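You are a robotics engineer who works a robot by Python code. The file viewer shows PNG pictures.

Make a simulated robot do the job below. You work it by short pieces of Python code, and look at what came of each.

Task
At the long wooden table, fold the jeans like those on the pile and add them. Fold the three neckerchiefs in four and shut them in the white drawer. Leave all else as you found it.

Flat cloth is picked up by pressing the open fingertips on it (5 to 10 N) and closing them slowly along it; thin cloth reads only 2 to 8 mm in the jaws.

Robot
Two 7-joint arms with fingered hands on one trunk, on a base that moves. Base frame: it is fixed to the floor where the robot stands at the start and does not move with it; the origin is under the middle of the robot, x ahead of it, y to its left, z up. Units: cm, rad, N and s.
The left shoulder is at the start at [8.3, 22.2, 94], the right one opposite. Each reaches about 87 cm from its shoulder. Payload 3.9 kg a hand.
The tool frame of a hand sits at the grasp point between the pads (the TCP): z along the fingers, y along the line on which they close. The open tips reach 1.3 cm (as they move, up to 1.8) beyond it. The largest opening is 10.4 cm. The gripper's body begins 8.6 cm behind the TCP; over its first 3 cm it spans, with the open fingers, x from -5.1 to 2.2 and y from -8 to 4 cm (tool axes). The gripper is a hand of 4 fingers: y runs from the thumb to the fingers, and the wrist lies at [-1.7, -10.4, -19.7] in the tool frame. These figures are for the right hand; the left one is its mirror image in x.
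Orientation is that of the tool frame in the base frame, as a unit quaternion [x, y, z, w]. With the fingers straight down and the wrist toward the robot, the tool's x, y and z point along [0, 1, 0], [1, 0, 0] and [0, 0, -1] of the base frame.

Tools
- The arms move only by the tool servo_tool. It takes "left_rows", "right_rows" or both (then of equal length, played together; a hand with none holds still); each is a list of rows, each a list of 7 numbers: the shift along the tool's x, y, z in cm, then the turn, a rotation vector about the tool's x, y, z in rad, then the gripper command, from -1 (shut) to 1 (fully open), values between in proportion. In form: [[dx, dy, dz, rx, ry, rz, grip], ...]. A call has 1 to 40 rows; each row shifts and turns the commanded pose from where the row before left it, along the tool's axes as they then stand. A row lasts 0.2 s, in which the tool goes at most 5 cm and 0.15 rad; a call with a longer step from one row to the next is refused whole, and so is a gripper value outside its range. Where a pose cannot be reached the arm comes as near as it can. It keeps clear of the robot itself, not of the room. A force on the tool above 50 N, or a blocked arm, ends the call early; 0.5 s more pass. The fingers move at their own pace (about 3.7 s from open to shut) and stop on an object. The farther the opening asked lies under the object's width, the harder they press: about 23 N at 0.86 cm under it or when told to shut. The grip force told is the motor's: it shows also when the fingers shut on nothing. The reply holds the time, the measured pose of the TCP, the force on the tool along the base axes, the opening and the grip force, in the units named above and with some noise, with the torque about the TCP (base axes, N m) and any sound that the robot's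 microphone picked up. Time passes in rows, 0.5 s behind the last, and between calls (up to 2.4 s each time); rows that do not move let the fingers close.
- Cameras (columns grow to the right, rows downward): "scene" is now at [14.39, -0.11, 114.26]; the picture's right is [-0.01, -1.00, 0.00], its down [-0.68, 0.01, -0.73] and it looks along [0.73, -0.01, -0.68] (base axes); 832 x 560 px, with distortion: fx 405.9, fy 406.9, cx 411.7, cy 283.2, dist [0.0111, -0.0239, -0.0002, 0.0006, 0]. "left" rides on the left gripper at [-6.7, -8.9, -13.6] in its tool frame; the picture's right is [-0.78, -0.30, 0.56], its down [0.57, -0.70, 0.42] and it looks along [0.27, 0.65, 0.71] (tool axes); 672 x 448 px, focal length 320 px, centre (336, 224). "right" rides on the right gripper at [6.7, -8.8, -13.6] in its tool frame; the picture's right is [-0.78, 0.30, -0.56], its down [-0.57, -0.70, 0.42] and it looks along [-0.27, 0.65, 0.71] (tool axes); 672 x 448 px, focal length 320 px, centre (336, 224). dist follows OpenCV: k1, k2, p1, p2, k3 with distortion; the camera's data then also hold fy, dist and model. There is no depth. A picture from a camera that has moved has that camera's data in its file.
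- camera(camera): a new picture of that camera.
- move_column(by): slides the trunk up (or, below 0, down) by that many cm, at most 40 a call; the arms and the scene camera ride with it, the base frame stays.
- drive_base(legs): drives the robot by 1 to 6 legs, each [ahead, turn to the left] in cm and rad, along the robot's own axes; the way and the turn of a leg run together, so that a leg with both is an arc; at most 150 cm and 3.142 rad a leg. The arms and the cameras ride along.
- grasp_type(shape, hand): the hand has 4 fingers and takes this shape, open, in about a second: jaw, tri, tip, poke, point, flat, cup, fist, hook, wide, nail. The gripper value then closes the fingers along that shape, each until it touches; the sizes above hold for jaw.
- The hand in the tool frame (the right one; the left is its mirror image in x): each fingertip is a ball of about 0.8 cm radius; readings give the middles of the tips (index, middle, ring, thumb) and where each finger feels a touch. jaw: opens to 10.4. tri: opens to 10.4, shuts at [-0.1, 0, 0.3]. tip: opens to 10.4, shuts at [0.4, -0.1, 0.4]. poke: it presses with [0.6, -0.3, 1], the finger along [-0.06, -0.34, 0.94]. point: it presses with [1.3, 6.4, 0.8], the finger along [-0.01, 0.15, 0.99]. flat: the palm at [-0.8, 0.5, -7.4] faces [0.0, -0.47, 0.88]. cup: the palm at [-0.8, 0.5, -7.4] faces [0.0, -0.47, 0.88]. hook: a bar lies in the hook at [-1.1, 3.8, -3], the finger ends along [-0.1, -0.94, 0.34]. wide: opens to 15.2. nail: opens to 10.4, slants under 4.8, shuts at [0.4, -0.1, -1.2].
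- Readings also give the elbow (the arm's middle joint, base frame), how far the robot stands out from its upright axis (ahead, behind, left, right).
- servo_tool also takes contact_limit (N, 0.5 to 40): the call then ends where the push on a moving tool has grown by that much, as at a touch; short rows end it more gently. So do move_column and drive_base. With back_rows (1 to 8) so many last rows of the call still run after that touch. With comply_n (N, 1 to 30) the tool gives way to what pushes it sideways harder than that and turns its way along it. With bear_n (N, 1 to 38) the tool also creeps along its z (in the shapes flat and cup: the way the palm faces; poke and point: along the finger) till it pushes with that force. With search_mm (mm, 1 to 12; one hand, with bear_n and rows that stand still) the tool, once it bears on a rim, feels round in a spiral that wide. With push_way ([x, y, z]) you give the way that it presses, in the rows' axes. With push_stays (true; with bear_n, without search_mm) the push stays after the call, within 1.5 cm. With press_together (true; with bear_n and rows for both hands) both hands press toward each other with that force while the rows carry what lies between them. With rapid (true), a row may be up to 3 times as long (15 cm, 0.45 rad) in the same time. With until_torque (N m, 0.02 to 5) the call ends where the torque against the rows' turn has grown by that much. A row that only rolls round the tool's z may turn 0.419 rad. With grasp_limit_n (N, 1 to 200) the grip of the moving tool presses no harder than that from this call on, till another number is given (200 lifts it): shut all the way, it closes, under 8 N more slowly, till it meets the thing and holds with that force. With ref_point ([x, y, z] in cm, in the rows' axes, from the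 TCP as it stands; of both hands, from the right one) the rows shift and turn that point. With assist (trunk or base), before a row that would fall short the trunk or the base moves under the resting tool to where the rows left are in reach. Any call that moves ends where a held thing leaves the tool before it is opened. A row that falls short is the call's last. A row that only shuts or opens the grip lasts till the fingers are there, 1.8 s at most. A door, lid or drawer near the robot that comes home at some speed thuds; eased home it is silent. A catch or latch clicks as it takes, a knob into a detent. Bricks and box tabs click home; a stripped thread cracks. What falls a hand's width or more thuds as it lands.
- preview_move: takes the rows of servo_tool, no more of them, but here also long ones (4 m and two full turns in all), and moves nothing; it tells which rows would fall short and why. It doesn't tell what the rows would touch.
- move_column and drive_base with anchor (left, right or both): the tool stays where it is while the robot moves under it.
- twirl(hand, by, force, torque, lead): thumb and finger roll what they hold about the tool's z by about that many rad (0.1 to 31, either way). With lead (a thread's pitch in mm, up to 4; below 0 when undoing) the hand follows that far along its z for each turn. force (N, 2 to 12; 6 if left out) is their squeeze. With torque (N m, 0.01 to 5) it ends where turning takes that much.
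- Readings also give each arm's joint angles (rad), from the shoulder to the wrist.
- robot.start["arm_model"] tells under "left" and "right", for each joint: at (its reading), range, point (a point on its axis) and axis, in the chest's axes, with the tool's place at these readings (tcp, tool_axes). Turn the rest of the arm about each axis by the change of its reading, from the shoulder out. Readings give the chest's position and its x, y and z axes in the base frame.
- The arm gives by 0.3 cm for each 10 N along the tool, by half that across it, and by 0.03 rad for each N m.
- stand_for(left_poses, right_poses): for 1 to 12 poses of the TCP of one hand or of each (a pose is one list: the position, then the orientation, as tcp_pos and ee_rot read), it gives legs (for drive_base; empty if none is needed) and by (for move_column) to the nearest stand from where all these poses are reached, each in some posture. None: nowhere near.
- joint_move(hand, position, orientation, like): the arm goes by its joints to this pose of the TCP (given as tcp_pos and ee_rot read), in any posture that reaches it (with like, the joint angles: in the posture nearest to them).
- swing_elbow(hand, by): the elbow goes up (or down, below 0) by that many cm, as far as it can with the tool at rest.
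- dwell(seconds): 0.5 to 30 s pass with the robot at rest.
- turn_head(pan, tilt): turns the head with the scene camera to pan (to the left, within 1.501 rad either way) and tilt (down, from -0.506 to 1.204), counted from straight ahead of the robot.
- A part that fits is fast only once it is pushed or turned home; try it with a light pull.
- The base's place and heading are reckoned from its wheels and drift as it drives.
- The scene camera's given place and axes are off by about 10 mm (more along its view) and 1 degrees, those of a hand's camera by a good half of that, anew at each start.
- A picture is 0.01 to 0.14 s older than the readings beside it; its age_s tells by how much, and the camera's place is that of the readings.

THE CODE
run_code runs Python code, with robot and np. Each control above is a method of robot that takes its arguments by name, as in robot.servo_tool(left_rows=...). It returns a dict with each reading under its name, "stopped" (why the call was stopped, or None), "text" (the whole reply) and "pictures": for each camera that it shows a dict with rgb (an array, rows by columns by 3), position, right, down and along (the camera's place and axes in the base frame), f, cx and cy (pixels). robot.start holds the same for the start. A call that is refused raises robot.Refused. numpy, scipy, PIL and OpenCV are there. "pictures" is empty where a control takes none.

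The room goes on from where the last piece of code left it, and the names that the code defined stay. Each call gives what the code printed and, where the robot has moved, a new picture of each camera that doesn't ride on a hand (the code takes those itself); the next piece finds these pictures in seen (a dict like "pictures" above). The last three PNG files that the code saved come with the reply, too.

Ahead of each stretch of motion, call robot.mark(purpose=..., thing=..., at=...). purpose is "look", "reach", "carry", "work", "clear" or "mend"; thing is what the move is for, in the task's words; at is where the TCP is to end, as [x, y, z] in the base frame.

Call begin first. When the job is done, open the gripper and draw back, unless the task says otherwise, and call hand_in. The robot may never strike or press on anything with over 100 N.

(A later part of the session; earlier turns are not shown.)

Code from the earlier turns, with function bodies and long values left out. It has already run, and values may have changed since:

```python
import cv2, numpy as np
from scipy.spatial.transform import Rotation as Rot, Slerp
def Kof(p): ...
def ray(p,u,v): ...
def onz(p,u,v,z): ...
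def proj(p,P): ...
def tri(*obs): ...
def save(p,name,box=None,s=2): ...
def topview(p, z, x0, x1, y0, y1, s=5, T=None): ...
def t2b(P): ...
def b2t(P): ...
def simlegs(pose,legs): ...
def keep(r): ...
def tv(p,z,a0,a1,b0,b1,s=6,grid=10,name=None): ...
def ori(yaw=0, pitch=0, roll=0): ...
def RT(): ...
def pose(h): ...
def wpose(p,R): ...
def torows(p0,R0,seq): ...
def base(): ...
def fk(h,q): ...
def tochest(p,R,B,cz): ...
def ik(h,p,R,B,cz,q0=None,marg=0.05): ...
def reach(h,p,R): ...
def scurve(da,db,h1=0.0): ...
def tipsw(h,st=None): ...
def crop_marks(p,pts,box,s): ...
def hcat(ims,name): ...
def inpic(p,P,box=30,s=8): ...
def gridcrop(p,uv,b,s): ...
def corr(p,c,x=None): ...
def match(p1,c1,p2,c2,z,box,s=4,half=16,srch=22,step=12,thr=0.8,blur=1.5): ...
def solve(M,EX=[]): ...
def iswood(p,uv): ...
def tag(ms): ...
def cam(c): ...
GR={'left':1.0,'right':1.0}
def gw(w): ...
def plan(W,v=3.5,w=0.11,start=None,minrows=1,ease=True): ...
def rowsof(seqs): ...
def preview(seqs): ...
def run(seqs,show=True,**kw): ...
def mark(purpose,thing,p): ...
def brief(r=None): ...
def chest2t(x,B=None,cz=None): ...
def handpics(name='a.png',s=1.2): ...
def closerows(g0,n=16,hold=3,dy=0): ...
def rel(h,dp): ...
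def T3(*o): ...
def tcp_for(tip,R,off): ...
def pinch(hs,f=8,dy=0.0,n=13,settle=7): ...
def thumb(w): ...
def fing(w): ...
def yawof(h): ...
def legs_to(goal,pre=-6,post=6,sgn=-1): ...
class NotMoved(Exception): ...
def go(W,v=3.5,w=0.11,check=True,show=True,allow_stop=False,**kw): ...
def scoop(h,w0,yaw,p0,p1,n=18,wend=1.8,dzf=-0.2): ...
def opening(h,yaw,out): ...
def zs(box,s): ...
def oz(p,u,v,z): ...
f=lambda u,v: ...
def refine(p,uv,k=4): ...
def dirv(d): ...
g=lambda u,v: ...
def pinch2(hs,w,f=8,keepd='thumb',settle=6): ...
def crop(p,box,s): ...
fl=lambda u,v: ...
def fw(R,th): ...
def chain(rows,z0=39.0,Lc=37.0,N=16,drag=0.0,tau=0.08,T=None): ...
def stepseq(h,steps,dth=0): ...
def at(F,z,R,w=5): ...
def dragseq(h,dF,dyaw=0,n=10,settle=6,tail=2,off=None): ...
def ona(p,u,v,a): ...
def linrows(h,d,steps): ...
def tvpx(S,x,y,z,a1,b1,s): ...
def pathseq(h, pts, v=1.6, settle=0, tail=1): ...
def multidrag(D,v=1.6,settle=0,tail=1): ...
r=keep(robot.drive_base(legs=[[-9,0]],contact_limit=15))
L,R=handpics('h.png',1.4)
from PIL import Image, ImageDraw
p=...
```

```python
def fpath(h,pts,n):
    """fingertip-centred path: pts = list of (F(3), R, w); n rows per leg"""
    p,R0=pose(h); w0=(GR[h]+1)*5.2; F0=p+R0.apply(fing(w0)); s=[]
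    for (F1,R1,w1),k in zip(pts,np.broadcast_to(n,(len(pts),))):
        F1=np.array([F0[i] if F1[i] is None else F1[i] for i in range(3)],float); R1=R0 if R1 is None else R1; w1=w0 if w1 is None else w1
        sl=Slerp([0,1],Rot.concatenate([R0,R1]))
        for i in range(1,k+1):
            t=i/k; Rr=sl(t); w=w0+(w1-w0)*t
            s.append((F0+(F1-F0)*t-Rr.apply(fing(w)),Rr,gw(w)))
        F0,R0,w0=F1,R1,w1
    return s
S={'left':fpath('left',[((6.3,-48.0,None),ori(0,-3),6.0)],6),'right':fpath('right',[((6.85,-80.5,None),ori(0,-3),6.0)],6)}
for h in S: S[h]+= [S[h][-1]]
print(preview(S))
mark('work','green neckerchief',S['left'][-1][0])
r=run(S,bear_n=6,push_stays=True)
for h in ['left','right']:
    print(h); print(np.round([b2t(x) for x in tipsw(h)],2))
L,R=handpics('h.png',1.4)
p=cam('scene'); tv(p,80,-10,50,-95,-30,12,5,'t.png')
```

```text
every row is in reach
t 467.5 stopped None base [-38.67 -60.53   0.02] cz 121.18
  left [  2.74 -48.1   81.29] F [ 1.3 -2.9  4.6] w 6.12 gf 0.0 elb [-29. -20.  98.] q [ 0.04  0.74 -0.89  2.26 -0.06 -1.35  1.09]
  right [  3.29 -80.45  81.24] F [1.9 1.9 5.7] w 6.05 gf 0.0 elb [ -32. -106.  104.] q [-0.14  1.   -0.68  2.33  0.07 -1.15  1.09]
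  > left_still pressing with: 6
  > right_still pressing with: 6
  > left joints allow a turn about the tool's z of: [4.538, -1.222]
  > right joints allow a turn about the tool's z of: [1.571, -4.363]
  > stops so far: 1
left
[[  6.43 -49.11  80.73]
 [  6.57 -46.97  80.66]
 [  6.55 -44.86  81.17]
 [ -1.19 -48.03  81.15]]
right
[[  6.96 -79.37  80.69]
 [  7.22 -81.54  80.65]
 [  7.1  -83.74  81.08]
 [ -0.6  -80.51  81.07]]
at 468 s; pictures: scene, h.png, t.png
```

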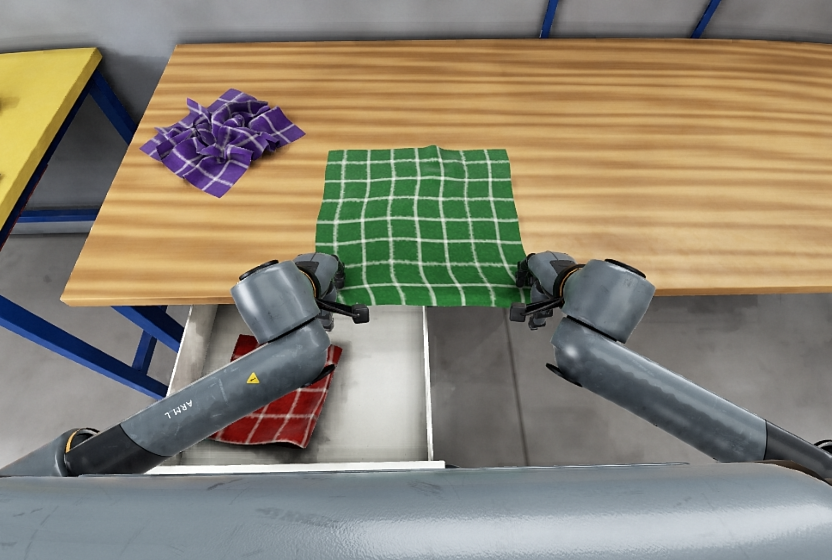

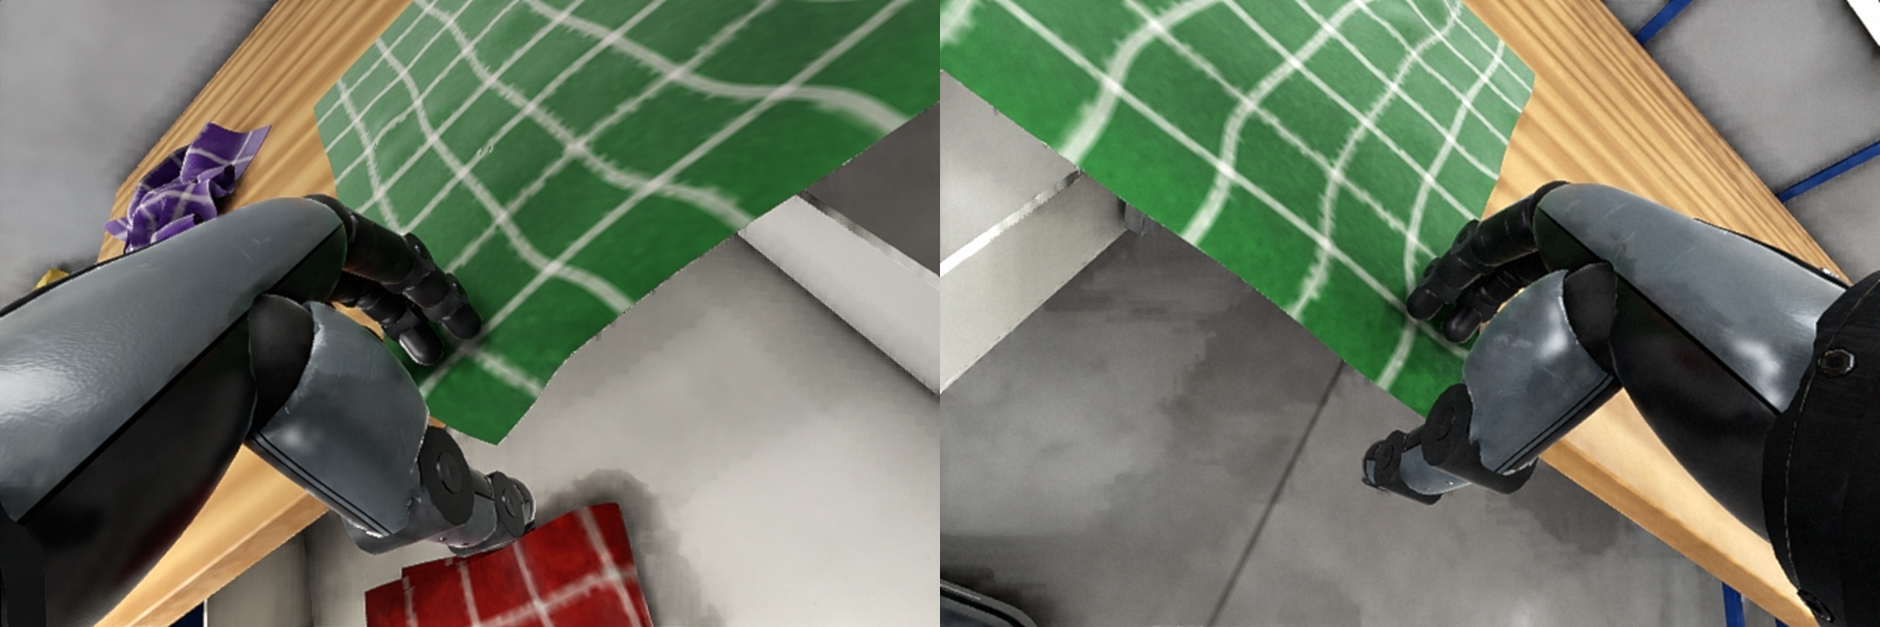

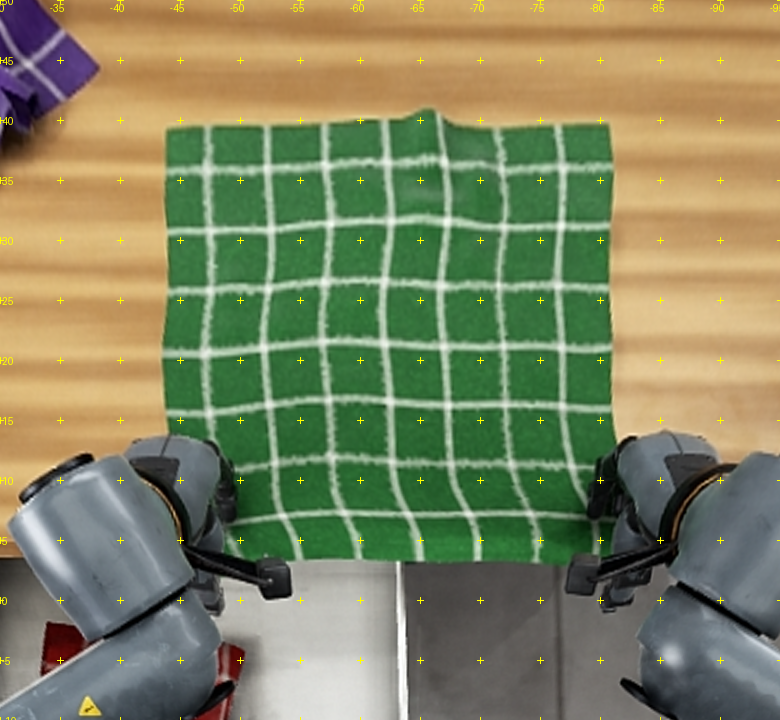

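```python
import builtins
gL=lambda u,v:(L,u/1.4,v/1.4); fR=lambda u,v:(R,(u-940.8)/1.4,v/1.4)
print('L4',T3(gL(903,132),fR(1065,153)))
def tvpix(x,y,z=80,a1=50,b1=-30,s=12):
    u,v=np.array(proj(p,t2b(np.array([a1-y/s,b1-x/s,z])))).ravel()[:2]; return (p,u,v)
for nm,o1,o2 in [('L2',gL(630,308),tvpix(299,558)),('L3',gL(748,228),tvpix(358,559)),('L4',gL(903,132),tvpix(419,560)),('L4r',fR(1065,153),tvpix(419,560)),('L5',fR(1190,243),tvpix(477,562)),('L6',fR(1293,313),tvpix(537,562))]:
    print(nm,T3(o1,o2))
for z in (80,79,78): print(z,np.round(oz(*gL(497,443),z),1),np.round(oz(*gL(542,392),z),1),np.round(oz(*fR(1385,385),z),1))
```

```text
L4 (array([  3.37, -64.95,  79.46]), [0.03, 0.03])
L2 (array([  3.47, -54.94,  79.88]), [0.09, 0.09])
L3 (array([  3.68, -59.82,  79.4 ]), [0.04, 0.04])
L4 (array([  3.46, -64.95,  79.47]), [0.12, 0.12])
L4r (array([  3.51, -64.93,  79.46]), [0.09, 0.09])
L5 (array([  3.64, -69.88,  78.96]), [0.04, 0.04])
L6 (array([  3.01, -74.67,  80.16]), [0.08, 0.08])
80 [  1.7 -48.   80. ] [  2.4 -50.5  80. ] [  2.7 -79.4  80. ]
79 [  2.2 -47.6  79. ] [  2.9 -50.3  79. ] [  3.3 -79.8  79. ]
78 [  2.6 -47.2  78. ] [  3.4 -50.   78. ] [  3.8 -80.2  78. ]
at 468 s; pictures: none, as the robot has not moved
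```

```python
E={'left':5.35,'right':5.9}
S={}
for h in E:
    R35=ori(0,34)
    s=fpath(h,[((None,None,None),R35,5.8),((E[h]+1.0,None,None),None,2.2),((E[h]+0.15,None,80.85),None,0.3)],[6,7,4])
    s+=[(s[-1][0],s[-1][1],-1)]*3
    S[h]=s
print(preview(S))
mark('reach','green neckerchief',S['left'][-1][0])
r=run(S)
for h in ['left','right']:
    print(h); print(np.round([b2t(x) for x in tipsw(h)],2))
print([l for l in r['text'].split('\n') if 'touch' in l])
L,R=handpics('h.png',1.4)
```

```text
every row is in reach
t 472.7 stopped None base [-38.67 -60.53   0.02] cz 121.22
  left [  4.48 -48.11  80.55] F [ 0.5 -1.2  4.8] w 0.3 gf 22.4 elb [-36. -20.  98.] q [-0.19  0.74 -0.94  1.98 -1.13 -0.9   1.71]
  right [  4.91 -80.41  80.38] F [0.7 0.8 2.6] w 0.23 gf 23.2 elb [ -42. -100.  101.] q [-0.5   0.71 -0.55  2.   -1.22 -0.59  1.74]
  > left_mean force: [0.89, -0.84, 4.51]
  > right_mean force: [0.44, 1.01, 2.47]
  > left joints allow a turn about the tool's z of: [4.014, -1.571]
  > right joints allow a turn about the tool's z of: [1.396, -5.934]
  > stops so far: 1
left
[[  5.4  -48.78  80.81]
 [  5.62 -46.98  80.94]
 [  4.77 -45.17  80.8 ]
 [  4.13 -48.27  80.08]]
right
[[  5.8  -79.83  80.5 ]
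 [  6.04 -81.48  80.67]
 [  5.22 -83.42  80.55]
 [  4.5  -80.5   80.04]]
[]
at 473 s; pictures: scene, h.png
```

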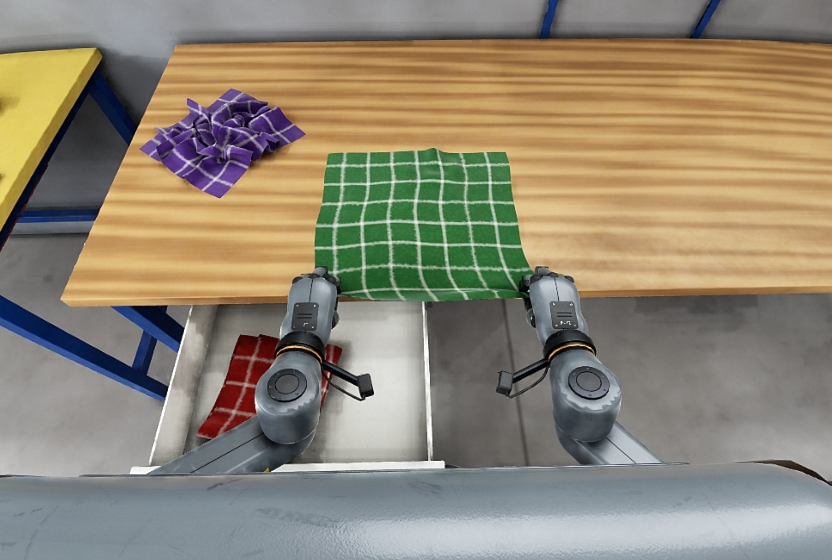

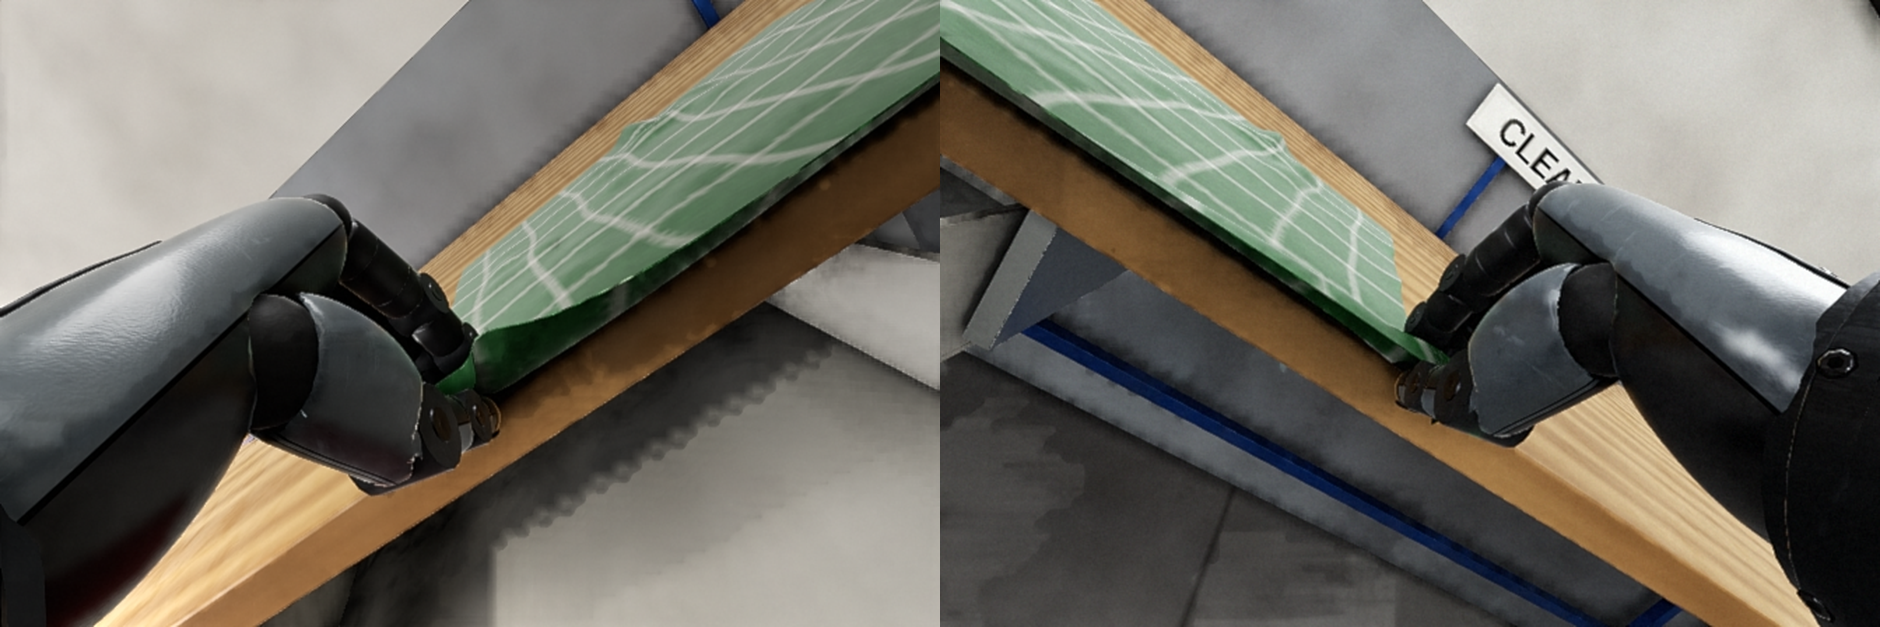

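```python
p=cam('scene'); tv(p,80.3,-5,50,-95,-35,14,5,'t.png')
save(L,'l.png',(240,180,440,340),5)
save(R,'r.png',(240,180,440,340),5)
for pt in (-10,-20,-30,-40):
    r=robot.stand_for(left_poses=[wpose([35,-46,82.5],ori(0,pt))],right_poses=[wpose([35,-77.8,82.5],ori(0,pt))])
    print(pt,r.get('legs'),r.get('by'))
```

```text
-10 [[15.0, 0.0]] 0.0
-20 [[15.0, 0.0]] -10.0
-30 [[0.0, -0.644], [37.5, 0.0], [0.0, 0.644]] 0.0
-40 [[0.0, -0.644], [37.5, 0.0], [0.0, 0.644]] 0.0
at 473 s; pictures: scene, t.png, l.png, r.png
```

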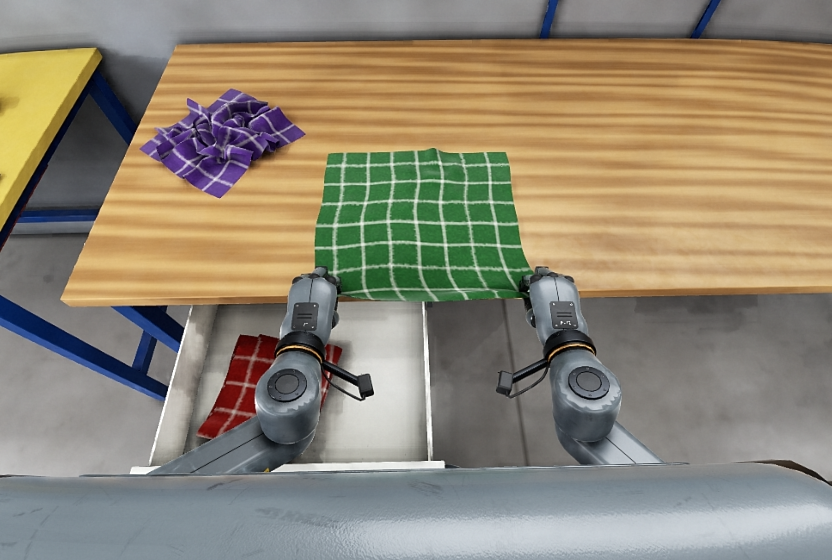

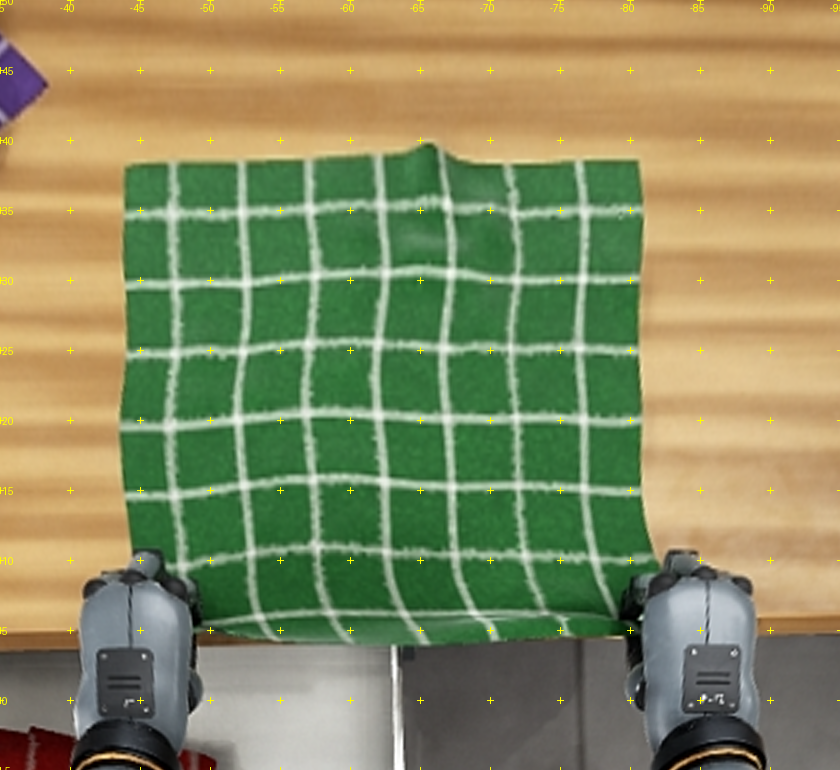

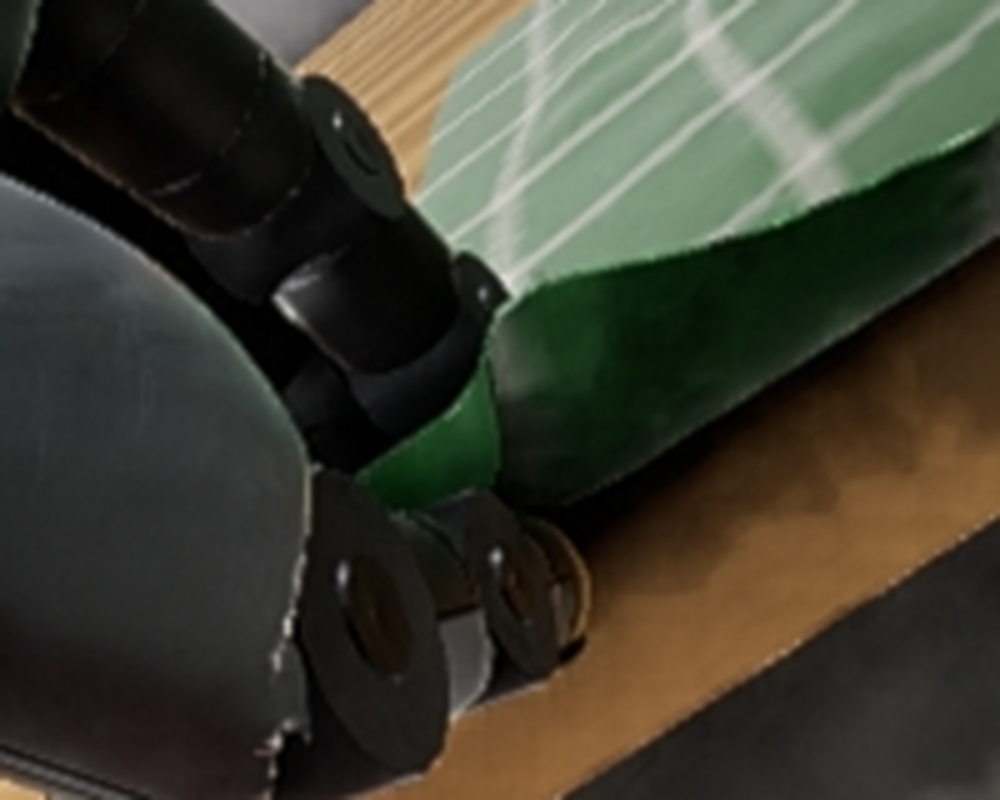

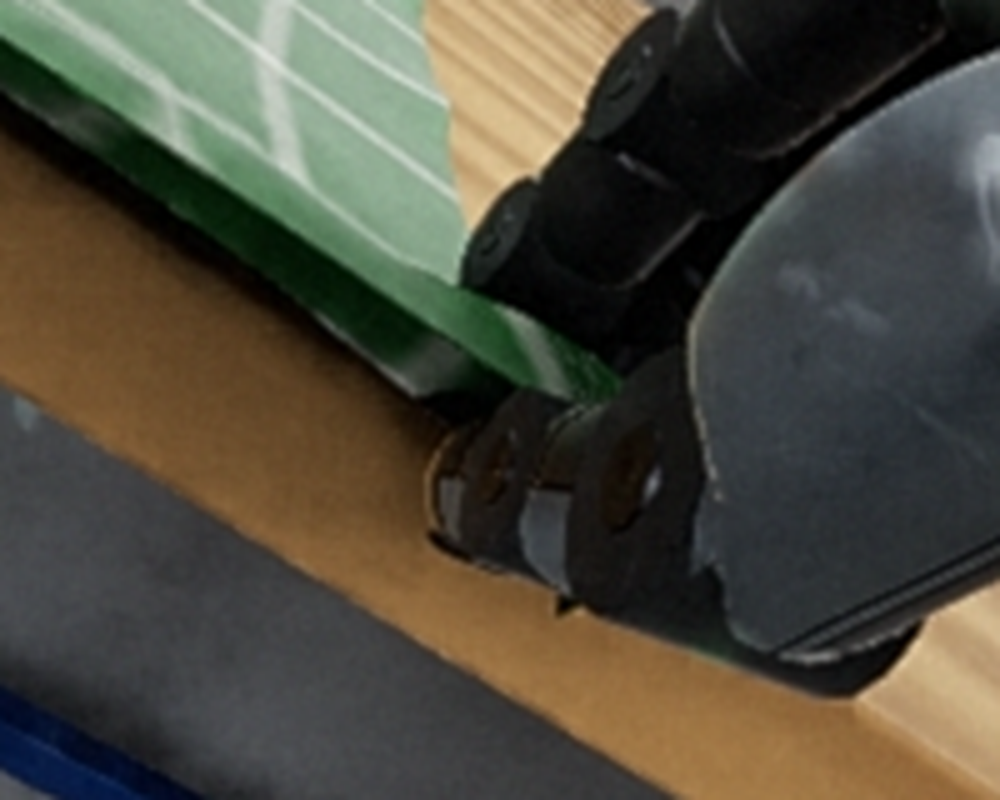

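```python
W={'left':[((5.6,-47.8,84.5),ori(0,28)),((9.0,-47.0,88.5),ori(0,18)),((13.5,-46.3,91.5),ori(0,8))],
   'right':[((5.9,-79.9,84.4),ori(0,28)),((9.2,-78.9,88.5),ori(0,18)),((13.5,-78.0,91.5),ori(0,8))]}
mark('work','green neckerchief',(24.5,-46.3,91.5))
r=go(W,v=2.2)
p=cam('scene'); tv(p,80.3,-5,50,-95,-35,14,5,'t.png'); L,R=handpics('h.png',1.4)
```

```text
t 474.8 stopped None base [-38.67 -60.53   0.02] cz 121.2
  left [ 13.57 -46.15  91.17] F [-0.3 -0.1  0.1] w 0.2 gf 22.8 elb [-23. -21. 100.] q [ 0.25  0.72 -0.71  2.22  0.08 -1.38  0.98]
  right [ 13.59 -78.03  91.36] F [ 0.1 -0.2 -0.1] w 0.23 gf 23.4 elb [ -24. -103.  101.] q [ 0.14  0.85 -0.59  2.28  0.14 -1.31  0.99]
  > left joints allow a turn about the tool's z of: [4.363, -1.222]
  > right joints allow a turn about the tool's z of: [1.396, -4.363]
  > stops so far: 1
at 475 s; pictures: scene, t.png, h.png
```

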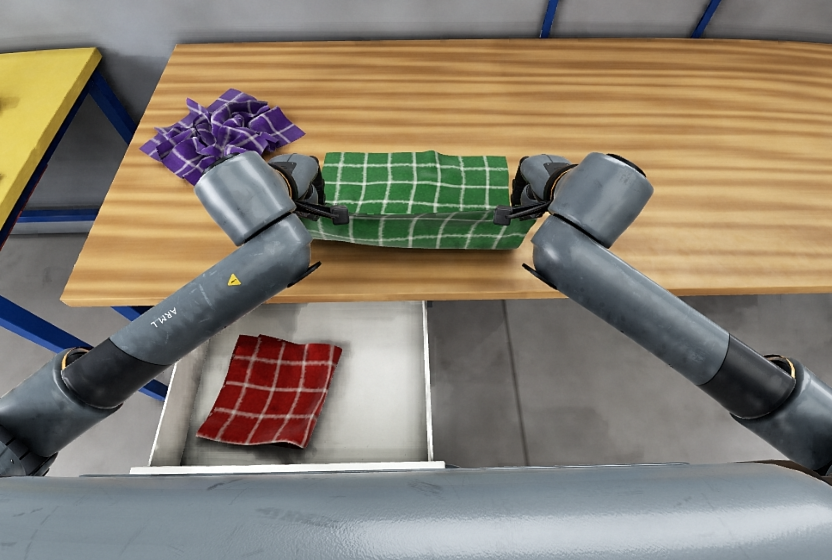

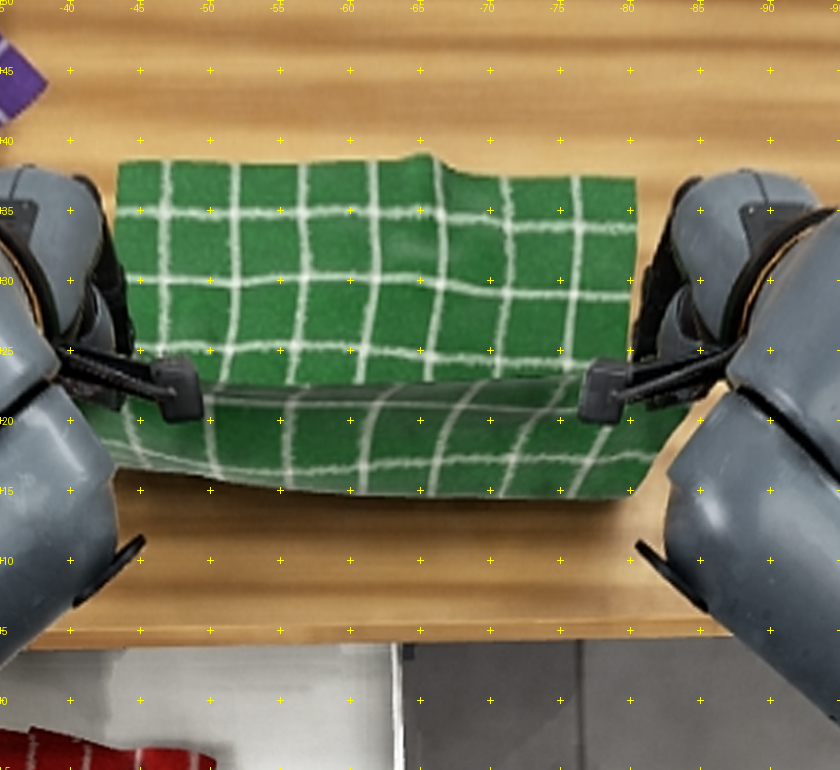

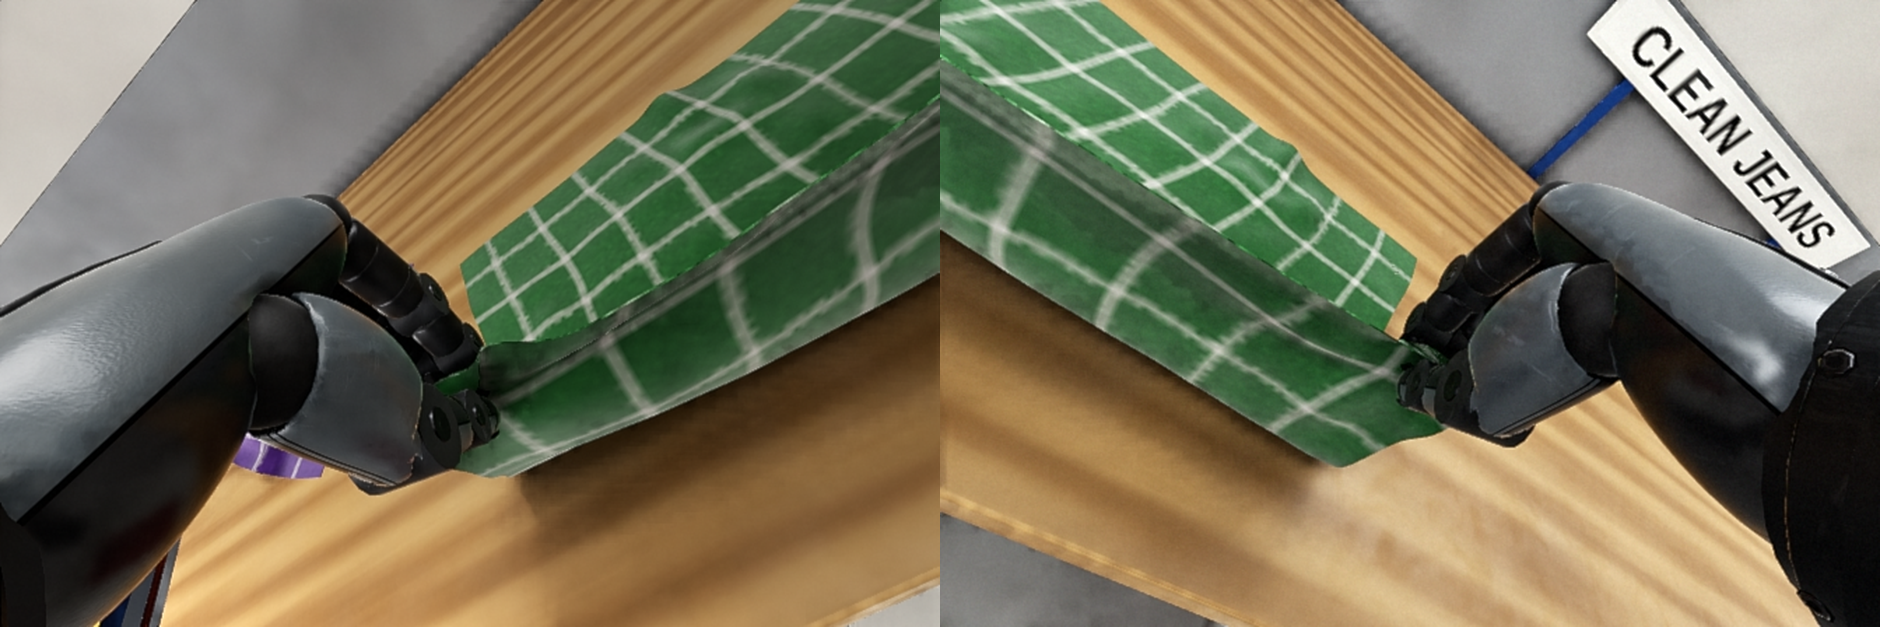

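```python
r=keep(robot.drive_base(legs=[[11,0]],contact_limit=15)); brief()
p=cam('scene'); tv(p,80.3,-5,50,-95,-35,14,5,'t.png'); L,R=handpics('h.png',1.4)
for pt in (-5,-12,-20,-28):
    S=plan({'left':[((34.8,-45.8,83),ori(0,pt))],'right':[((34.0,-77.3,83),ori(0,pt))]},v=3)
    print(pt,preview(S))
```

```text
t 477.8 stopped None base [-27.51 -60.39   0.02] cz 121.19
  left [ 24.53 -45.87  91.09] F [-0.  -0.1 -0.3] w 0.2 gf 22.8 elb [-12. -20. 100.] q [ 0.25  0.72 -0.71  2.22  0.07 -1.38  0.98]
  right [ 24.54 -77.74  91.29] F [ 0.3 -0.  -0.2] w 0.23 gf 23.1 elb [ -13. -103.  101.] q [ 0.14  0.85 -0.59  2.28  0.14 -1.31  0.99]
  > stops so far: 1
-5 every row is in reach
-12 every row is in reach
-20 every row is in reach
-28 every row is in reach
at 478 s; pictures: scene, t.png, h.png
```

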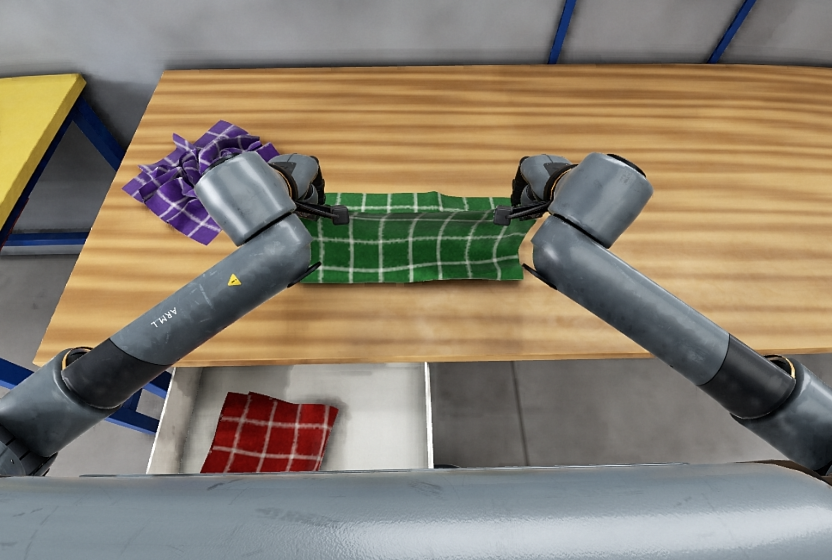

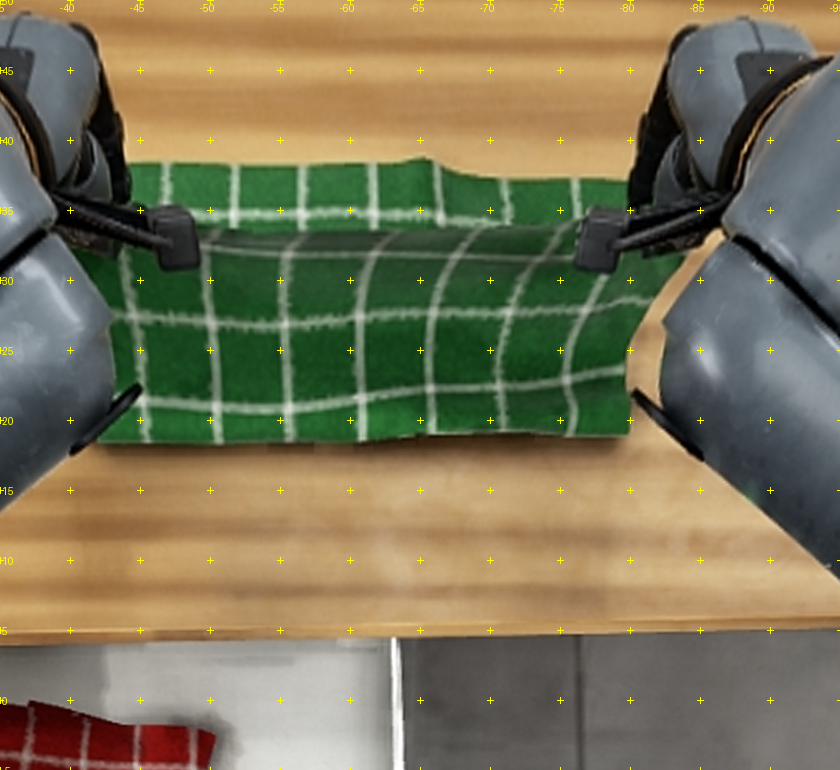

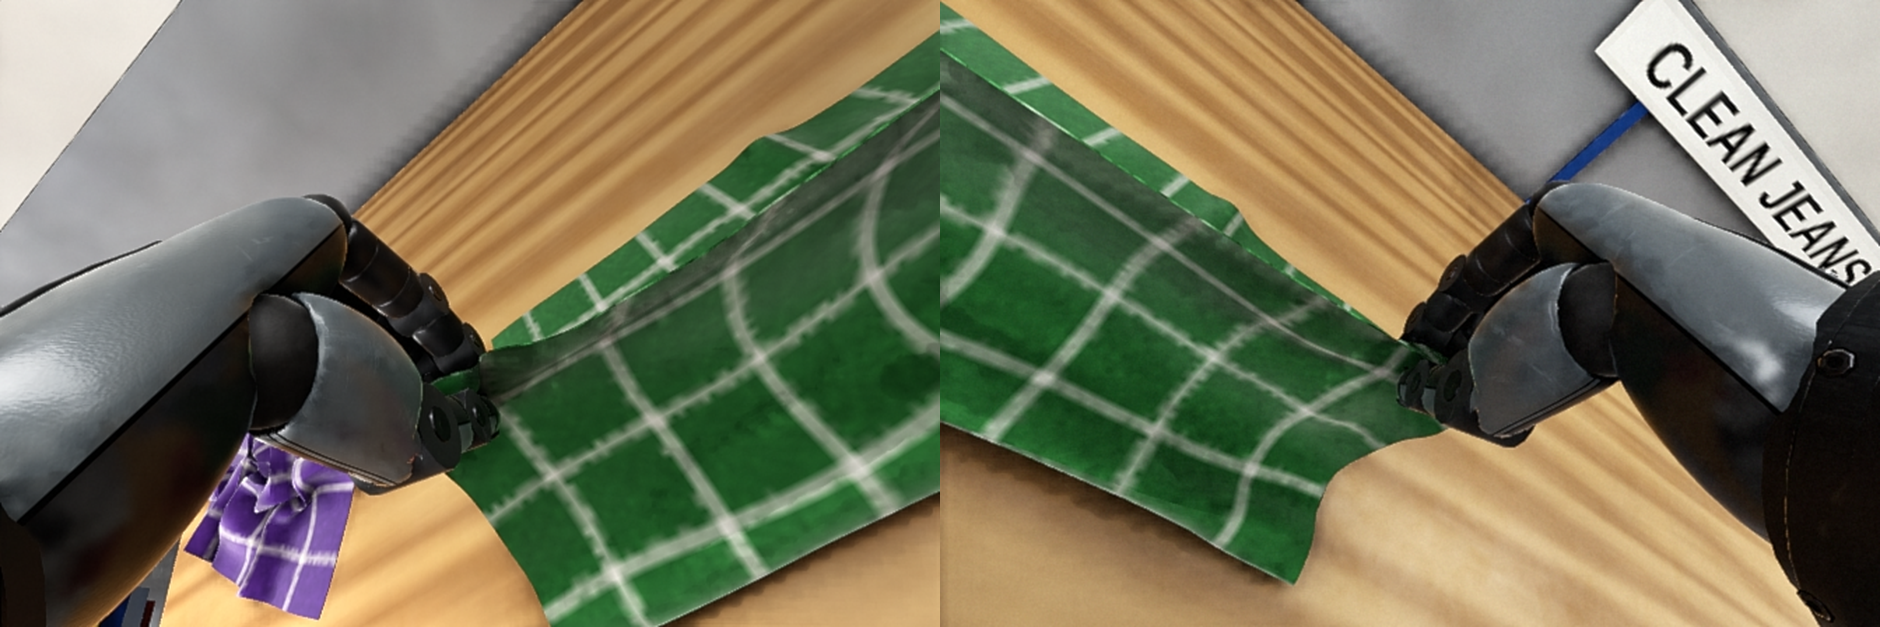

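```python
W={'left':[((29.5,-45.7,88.8),ori(0,-8)),((32.8,-45.7,85.3),ori(0,-22)),((34.3,-45.7,82.8),ori(0,-30))],
   'right':[((29.0,-77.4,88.8),ori(0,-8)),((31.9,-77.2,85.3),ori(0,-22)),((33.3,-77.2,82.8),ori(0,-30))]}
mark('work','green neckerchief',W['left'][-1][0])
r=go(W,v=2.0)
p=cam('scene'); tv(p,80.6,-5,50,-95,-35,14,5,'t.png'); L,R=handpics('h.png',1.4)
```

```text
t 480.0 stopped None base [-27.54 -60.4    0.02] cz 121.2
  left [ 34.2  -45.71  82.86] F [-0.2  0.2  0.4] w 0.17 gf 22.9 elb [  3. -31. 104.] q [ 0.8   0.42 -0.7   1.24  0.73 -1.54  0.63]
  right [ 33.19 -77.2   82.8 ] F [ 0.3  0.1 -0.1] w 0.23 gf 22.6 elb [  2. -93. 104.] q [ 0.71  0.56 -0.67  1.38  0.79 -1.55  0.65]
  > left joints allow a turn about the tool's z of: [1.047, -1.222]
  > right joints allow a turn about the tool's z of: [1.396, -1.222]
  > stops so far: 1
at 480 s; pictures: scene, t.png, h.png
```

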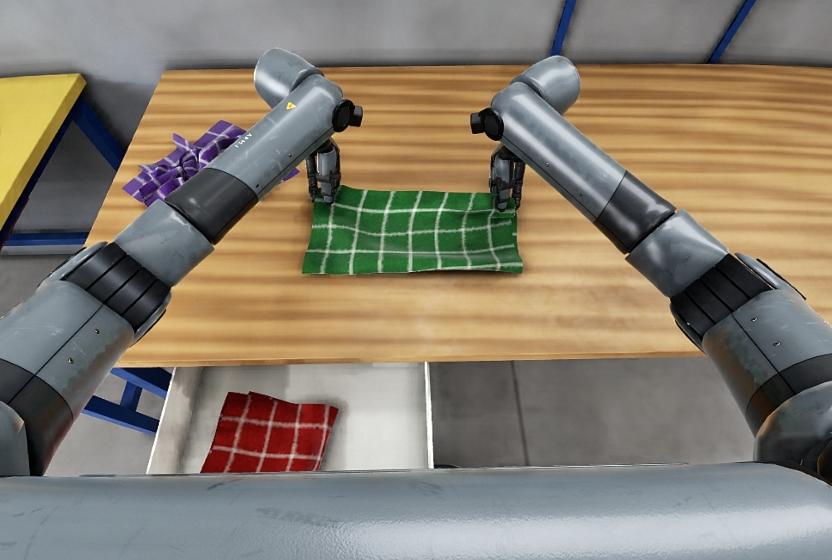

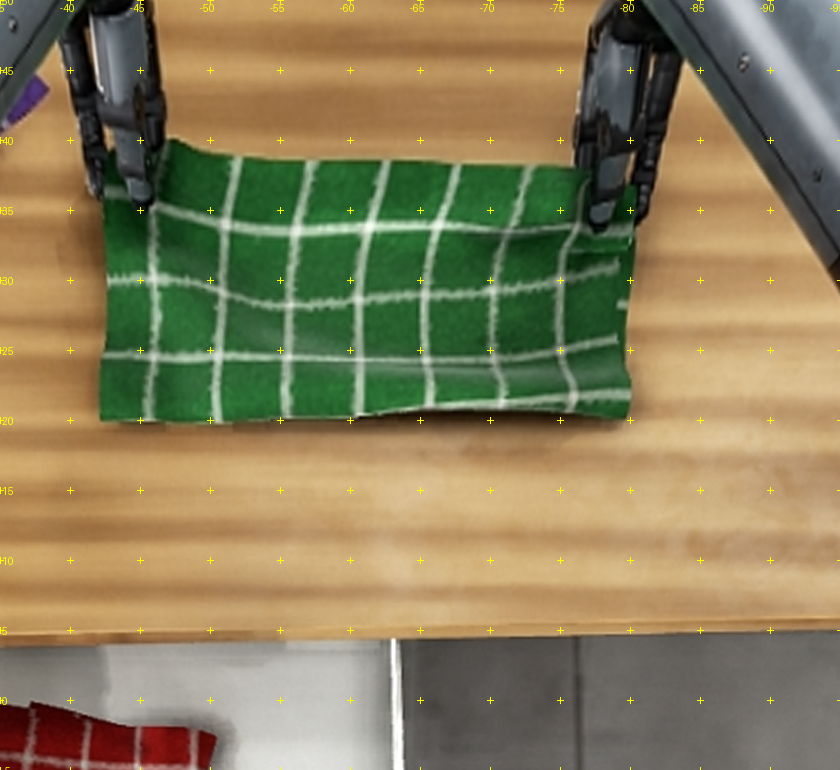

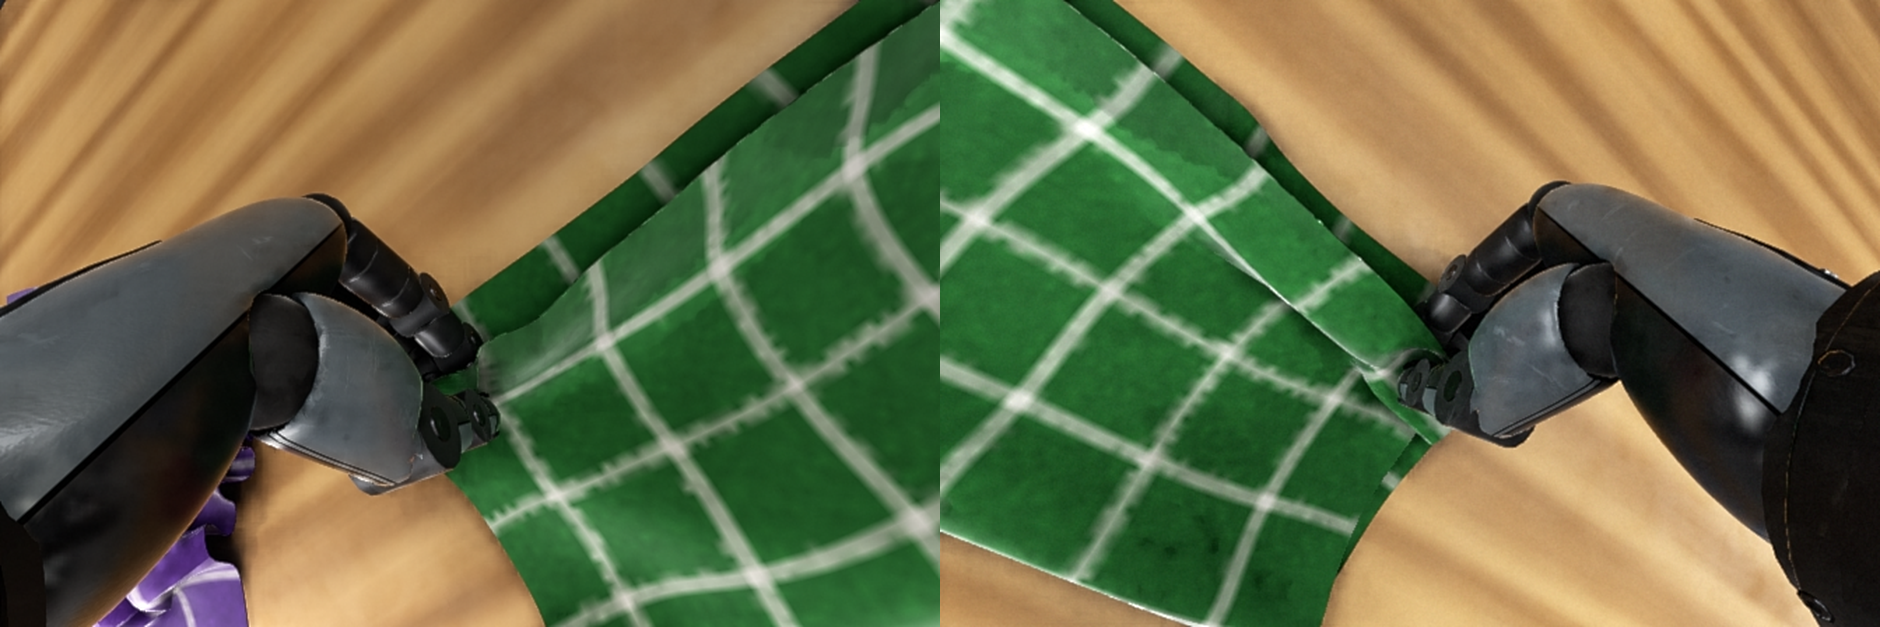

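```python
save(R,'r.png',(150,100,420,448),4)
save(p,'s.png',(440,170,550,290),9)
sp=lambda x,y,z=80.6,a1=50,b1=-35,s=14:(p,*np.array(proj(p,t2b(np.array([a1-y/s,b1-x/s,z])))).ravel()[:2])
for nm,o1,o2 in [('r line3 x L7',fR(1266,501),sp(561,347)),('r line2 x L7',fR(1336,396),sp(562,278)),('r line2 x L6',fR(1228,353),sp(494,291)),('r line1 x L6',fR(1302,305),sp(509,231)),('edge L6',fR(1366,262),sp(528,168)),('edge L5',fR(1262,171),sp(458,166)),('line3 end',fR(1356,524),sp(617,340)),('lower line',fR(1388,484),sp(622,305)),
  ('l edge L2',gL(594,266),sp(238,158)),('l edge L3',gL(711,161),sp(311,161)),('l line1 L2',gL(602,342),sp(225,226)),('l line2 L1',gL(556,495),sp(155,279)),('l line2 L2',gL(675,447),sp(221,293))]:
    print(nm,T3(o1,o2))
for nm,o in [('low L1',gL(460,302)),('low L2',gL(548,240)),('low L3',gL(648,163)),('low L4',gL(763,72)),('lowR L4',fR(1172,52)),('low R5',fR(1260,133)),('low R6',fR(1349,222))]: print(nm,np.round(oz(*o,80.3),1))
```

```text
r line3 x L7 (array([ 25.46, -75.15,  80.24]), [0.01, 0.01])
r line2 x L7 (array([ 30.6 , -75.23,  80.  ]), [0.05, 0.05])
r line2 x L6 (array([ 29.69, -70.36,  79.98]), [0.02, 0.02])
r line1 x L6 (array([ 33.  , -71.41,  81.19]), [0.15, 0.15])
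edge L6 (array([ 35.56, -72.31,  83.29]), [0.12, 0.12])
edge L5 (array([ 36.02, -67.47,  82.93]), [0.02, 0.02])
line3 end (array([ 26.29, -79.34,  79.79]), [0.02, 0.02])
lower line (array([ 28.55, -79.55,  80.13]), [0.03, 0.03])
l edge L2 (array([ 35.81, -52.43,  83.75]), [0.06, 0.06])
l edge L3 (array([ 36.53, -57.32,  82.73]), [0.04, 0.04])
l line1 L2 (array([ 33.65, -51.03,  80.84]), [0.09, 0.09])
l line2 L1 (array([ 29.72, -46.13,  81.08]), [0.06, 0.06])
l line2 L2 (array([ 29.02, -50.82,  80.67]), [0.02, 0.02])
low L1 [ 38.5 -46.9  80.3]
low L2 [ 38.3 -51.6  80.3]
low L3 [ 38.4 -56.4  80.3]
low L4 [ 38.5 -61.2  80.3]
lowR L4 [ 38.3 -61.7  80.3]
low R5 [ 38.  -66.   80.3]
low R6 [ 37.3 -71.1  80.3]
at 480 s; pictures: r.png, s.png
```

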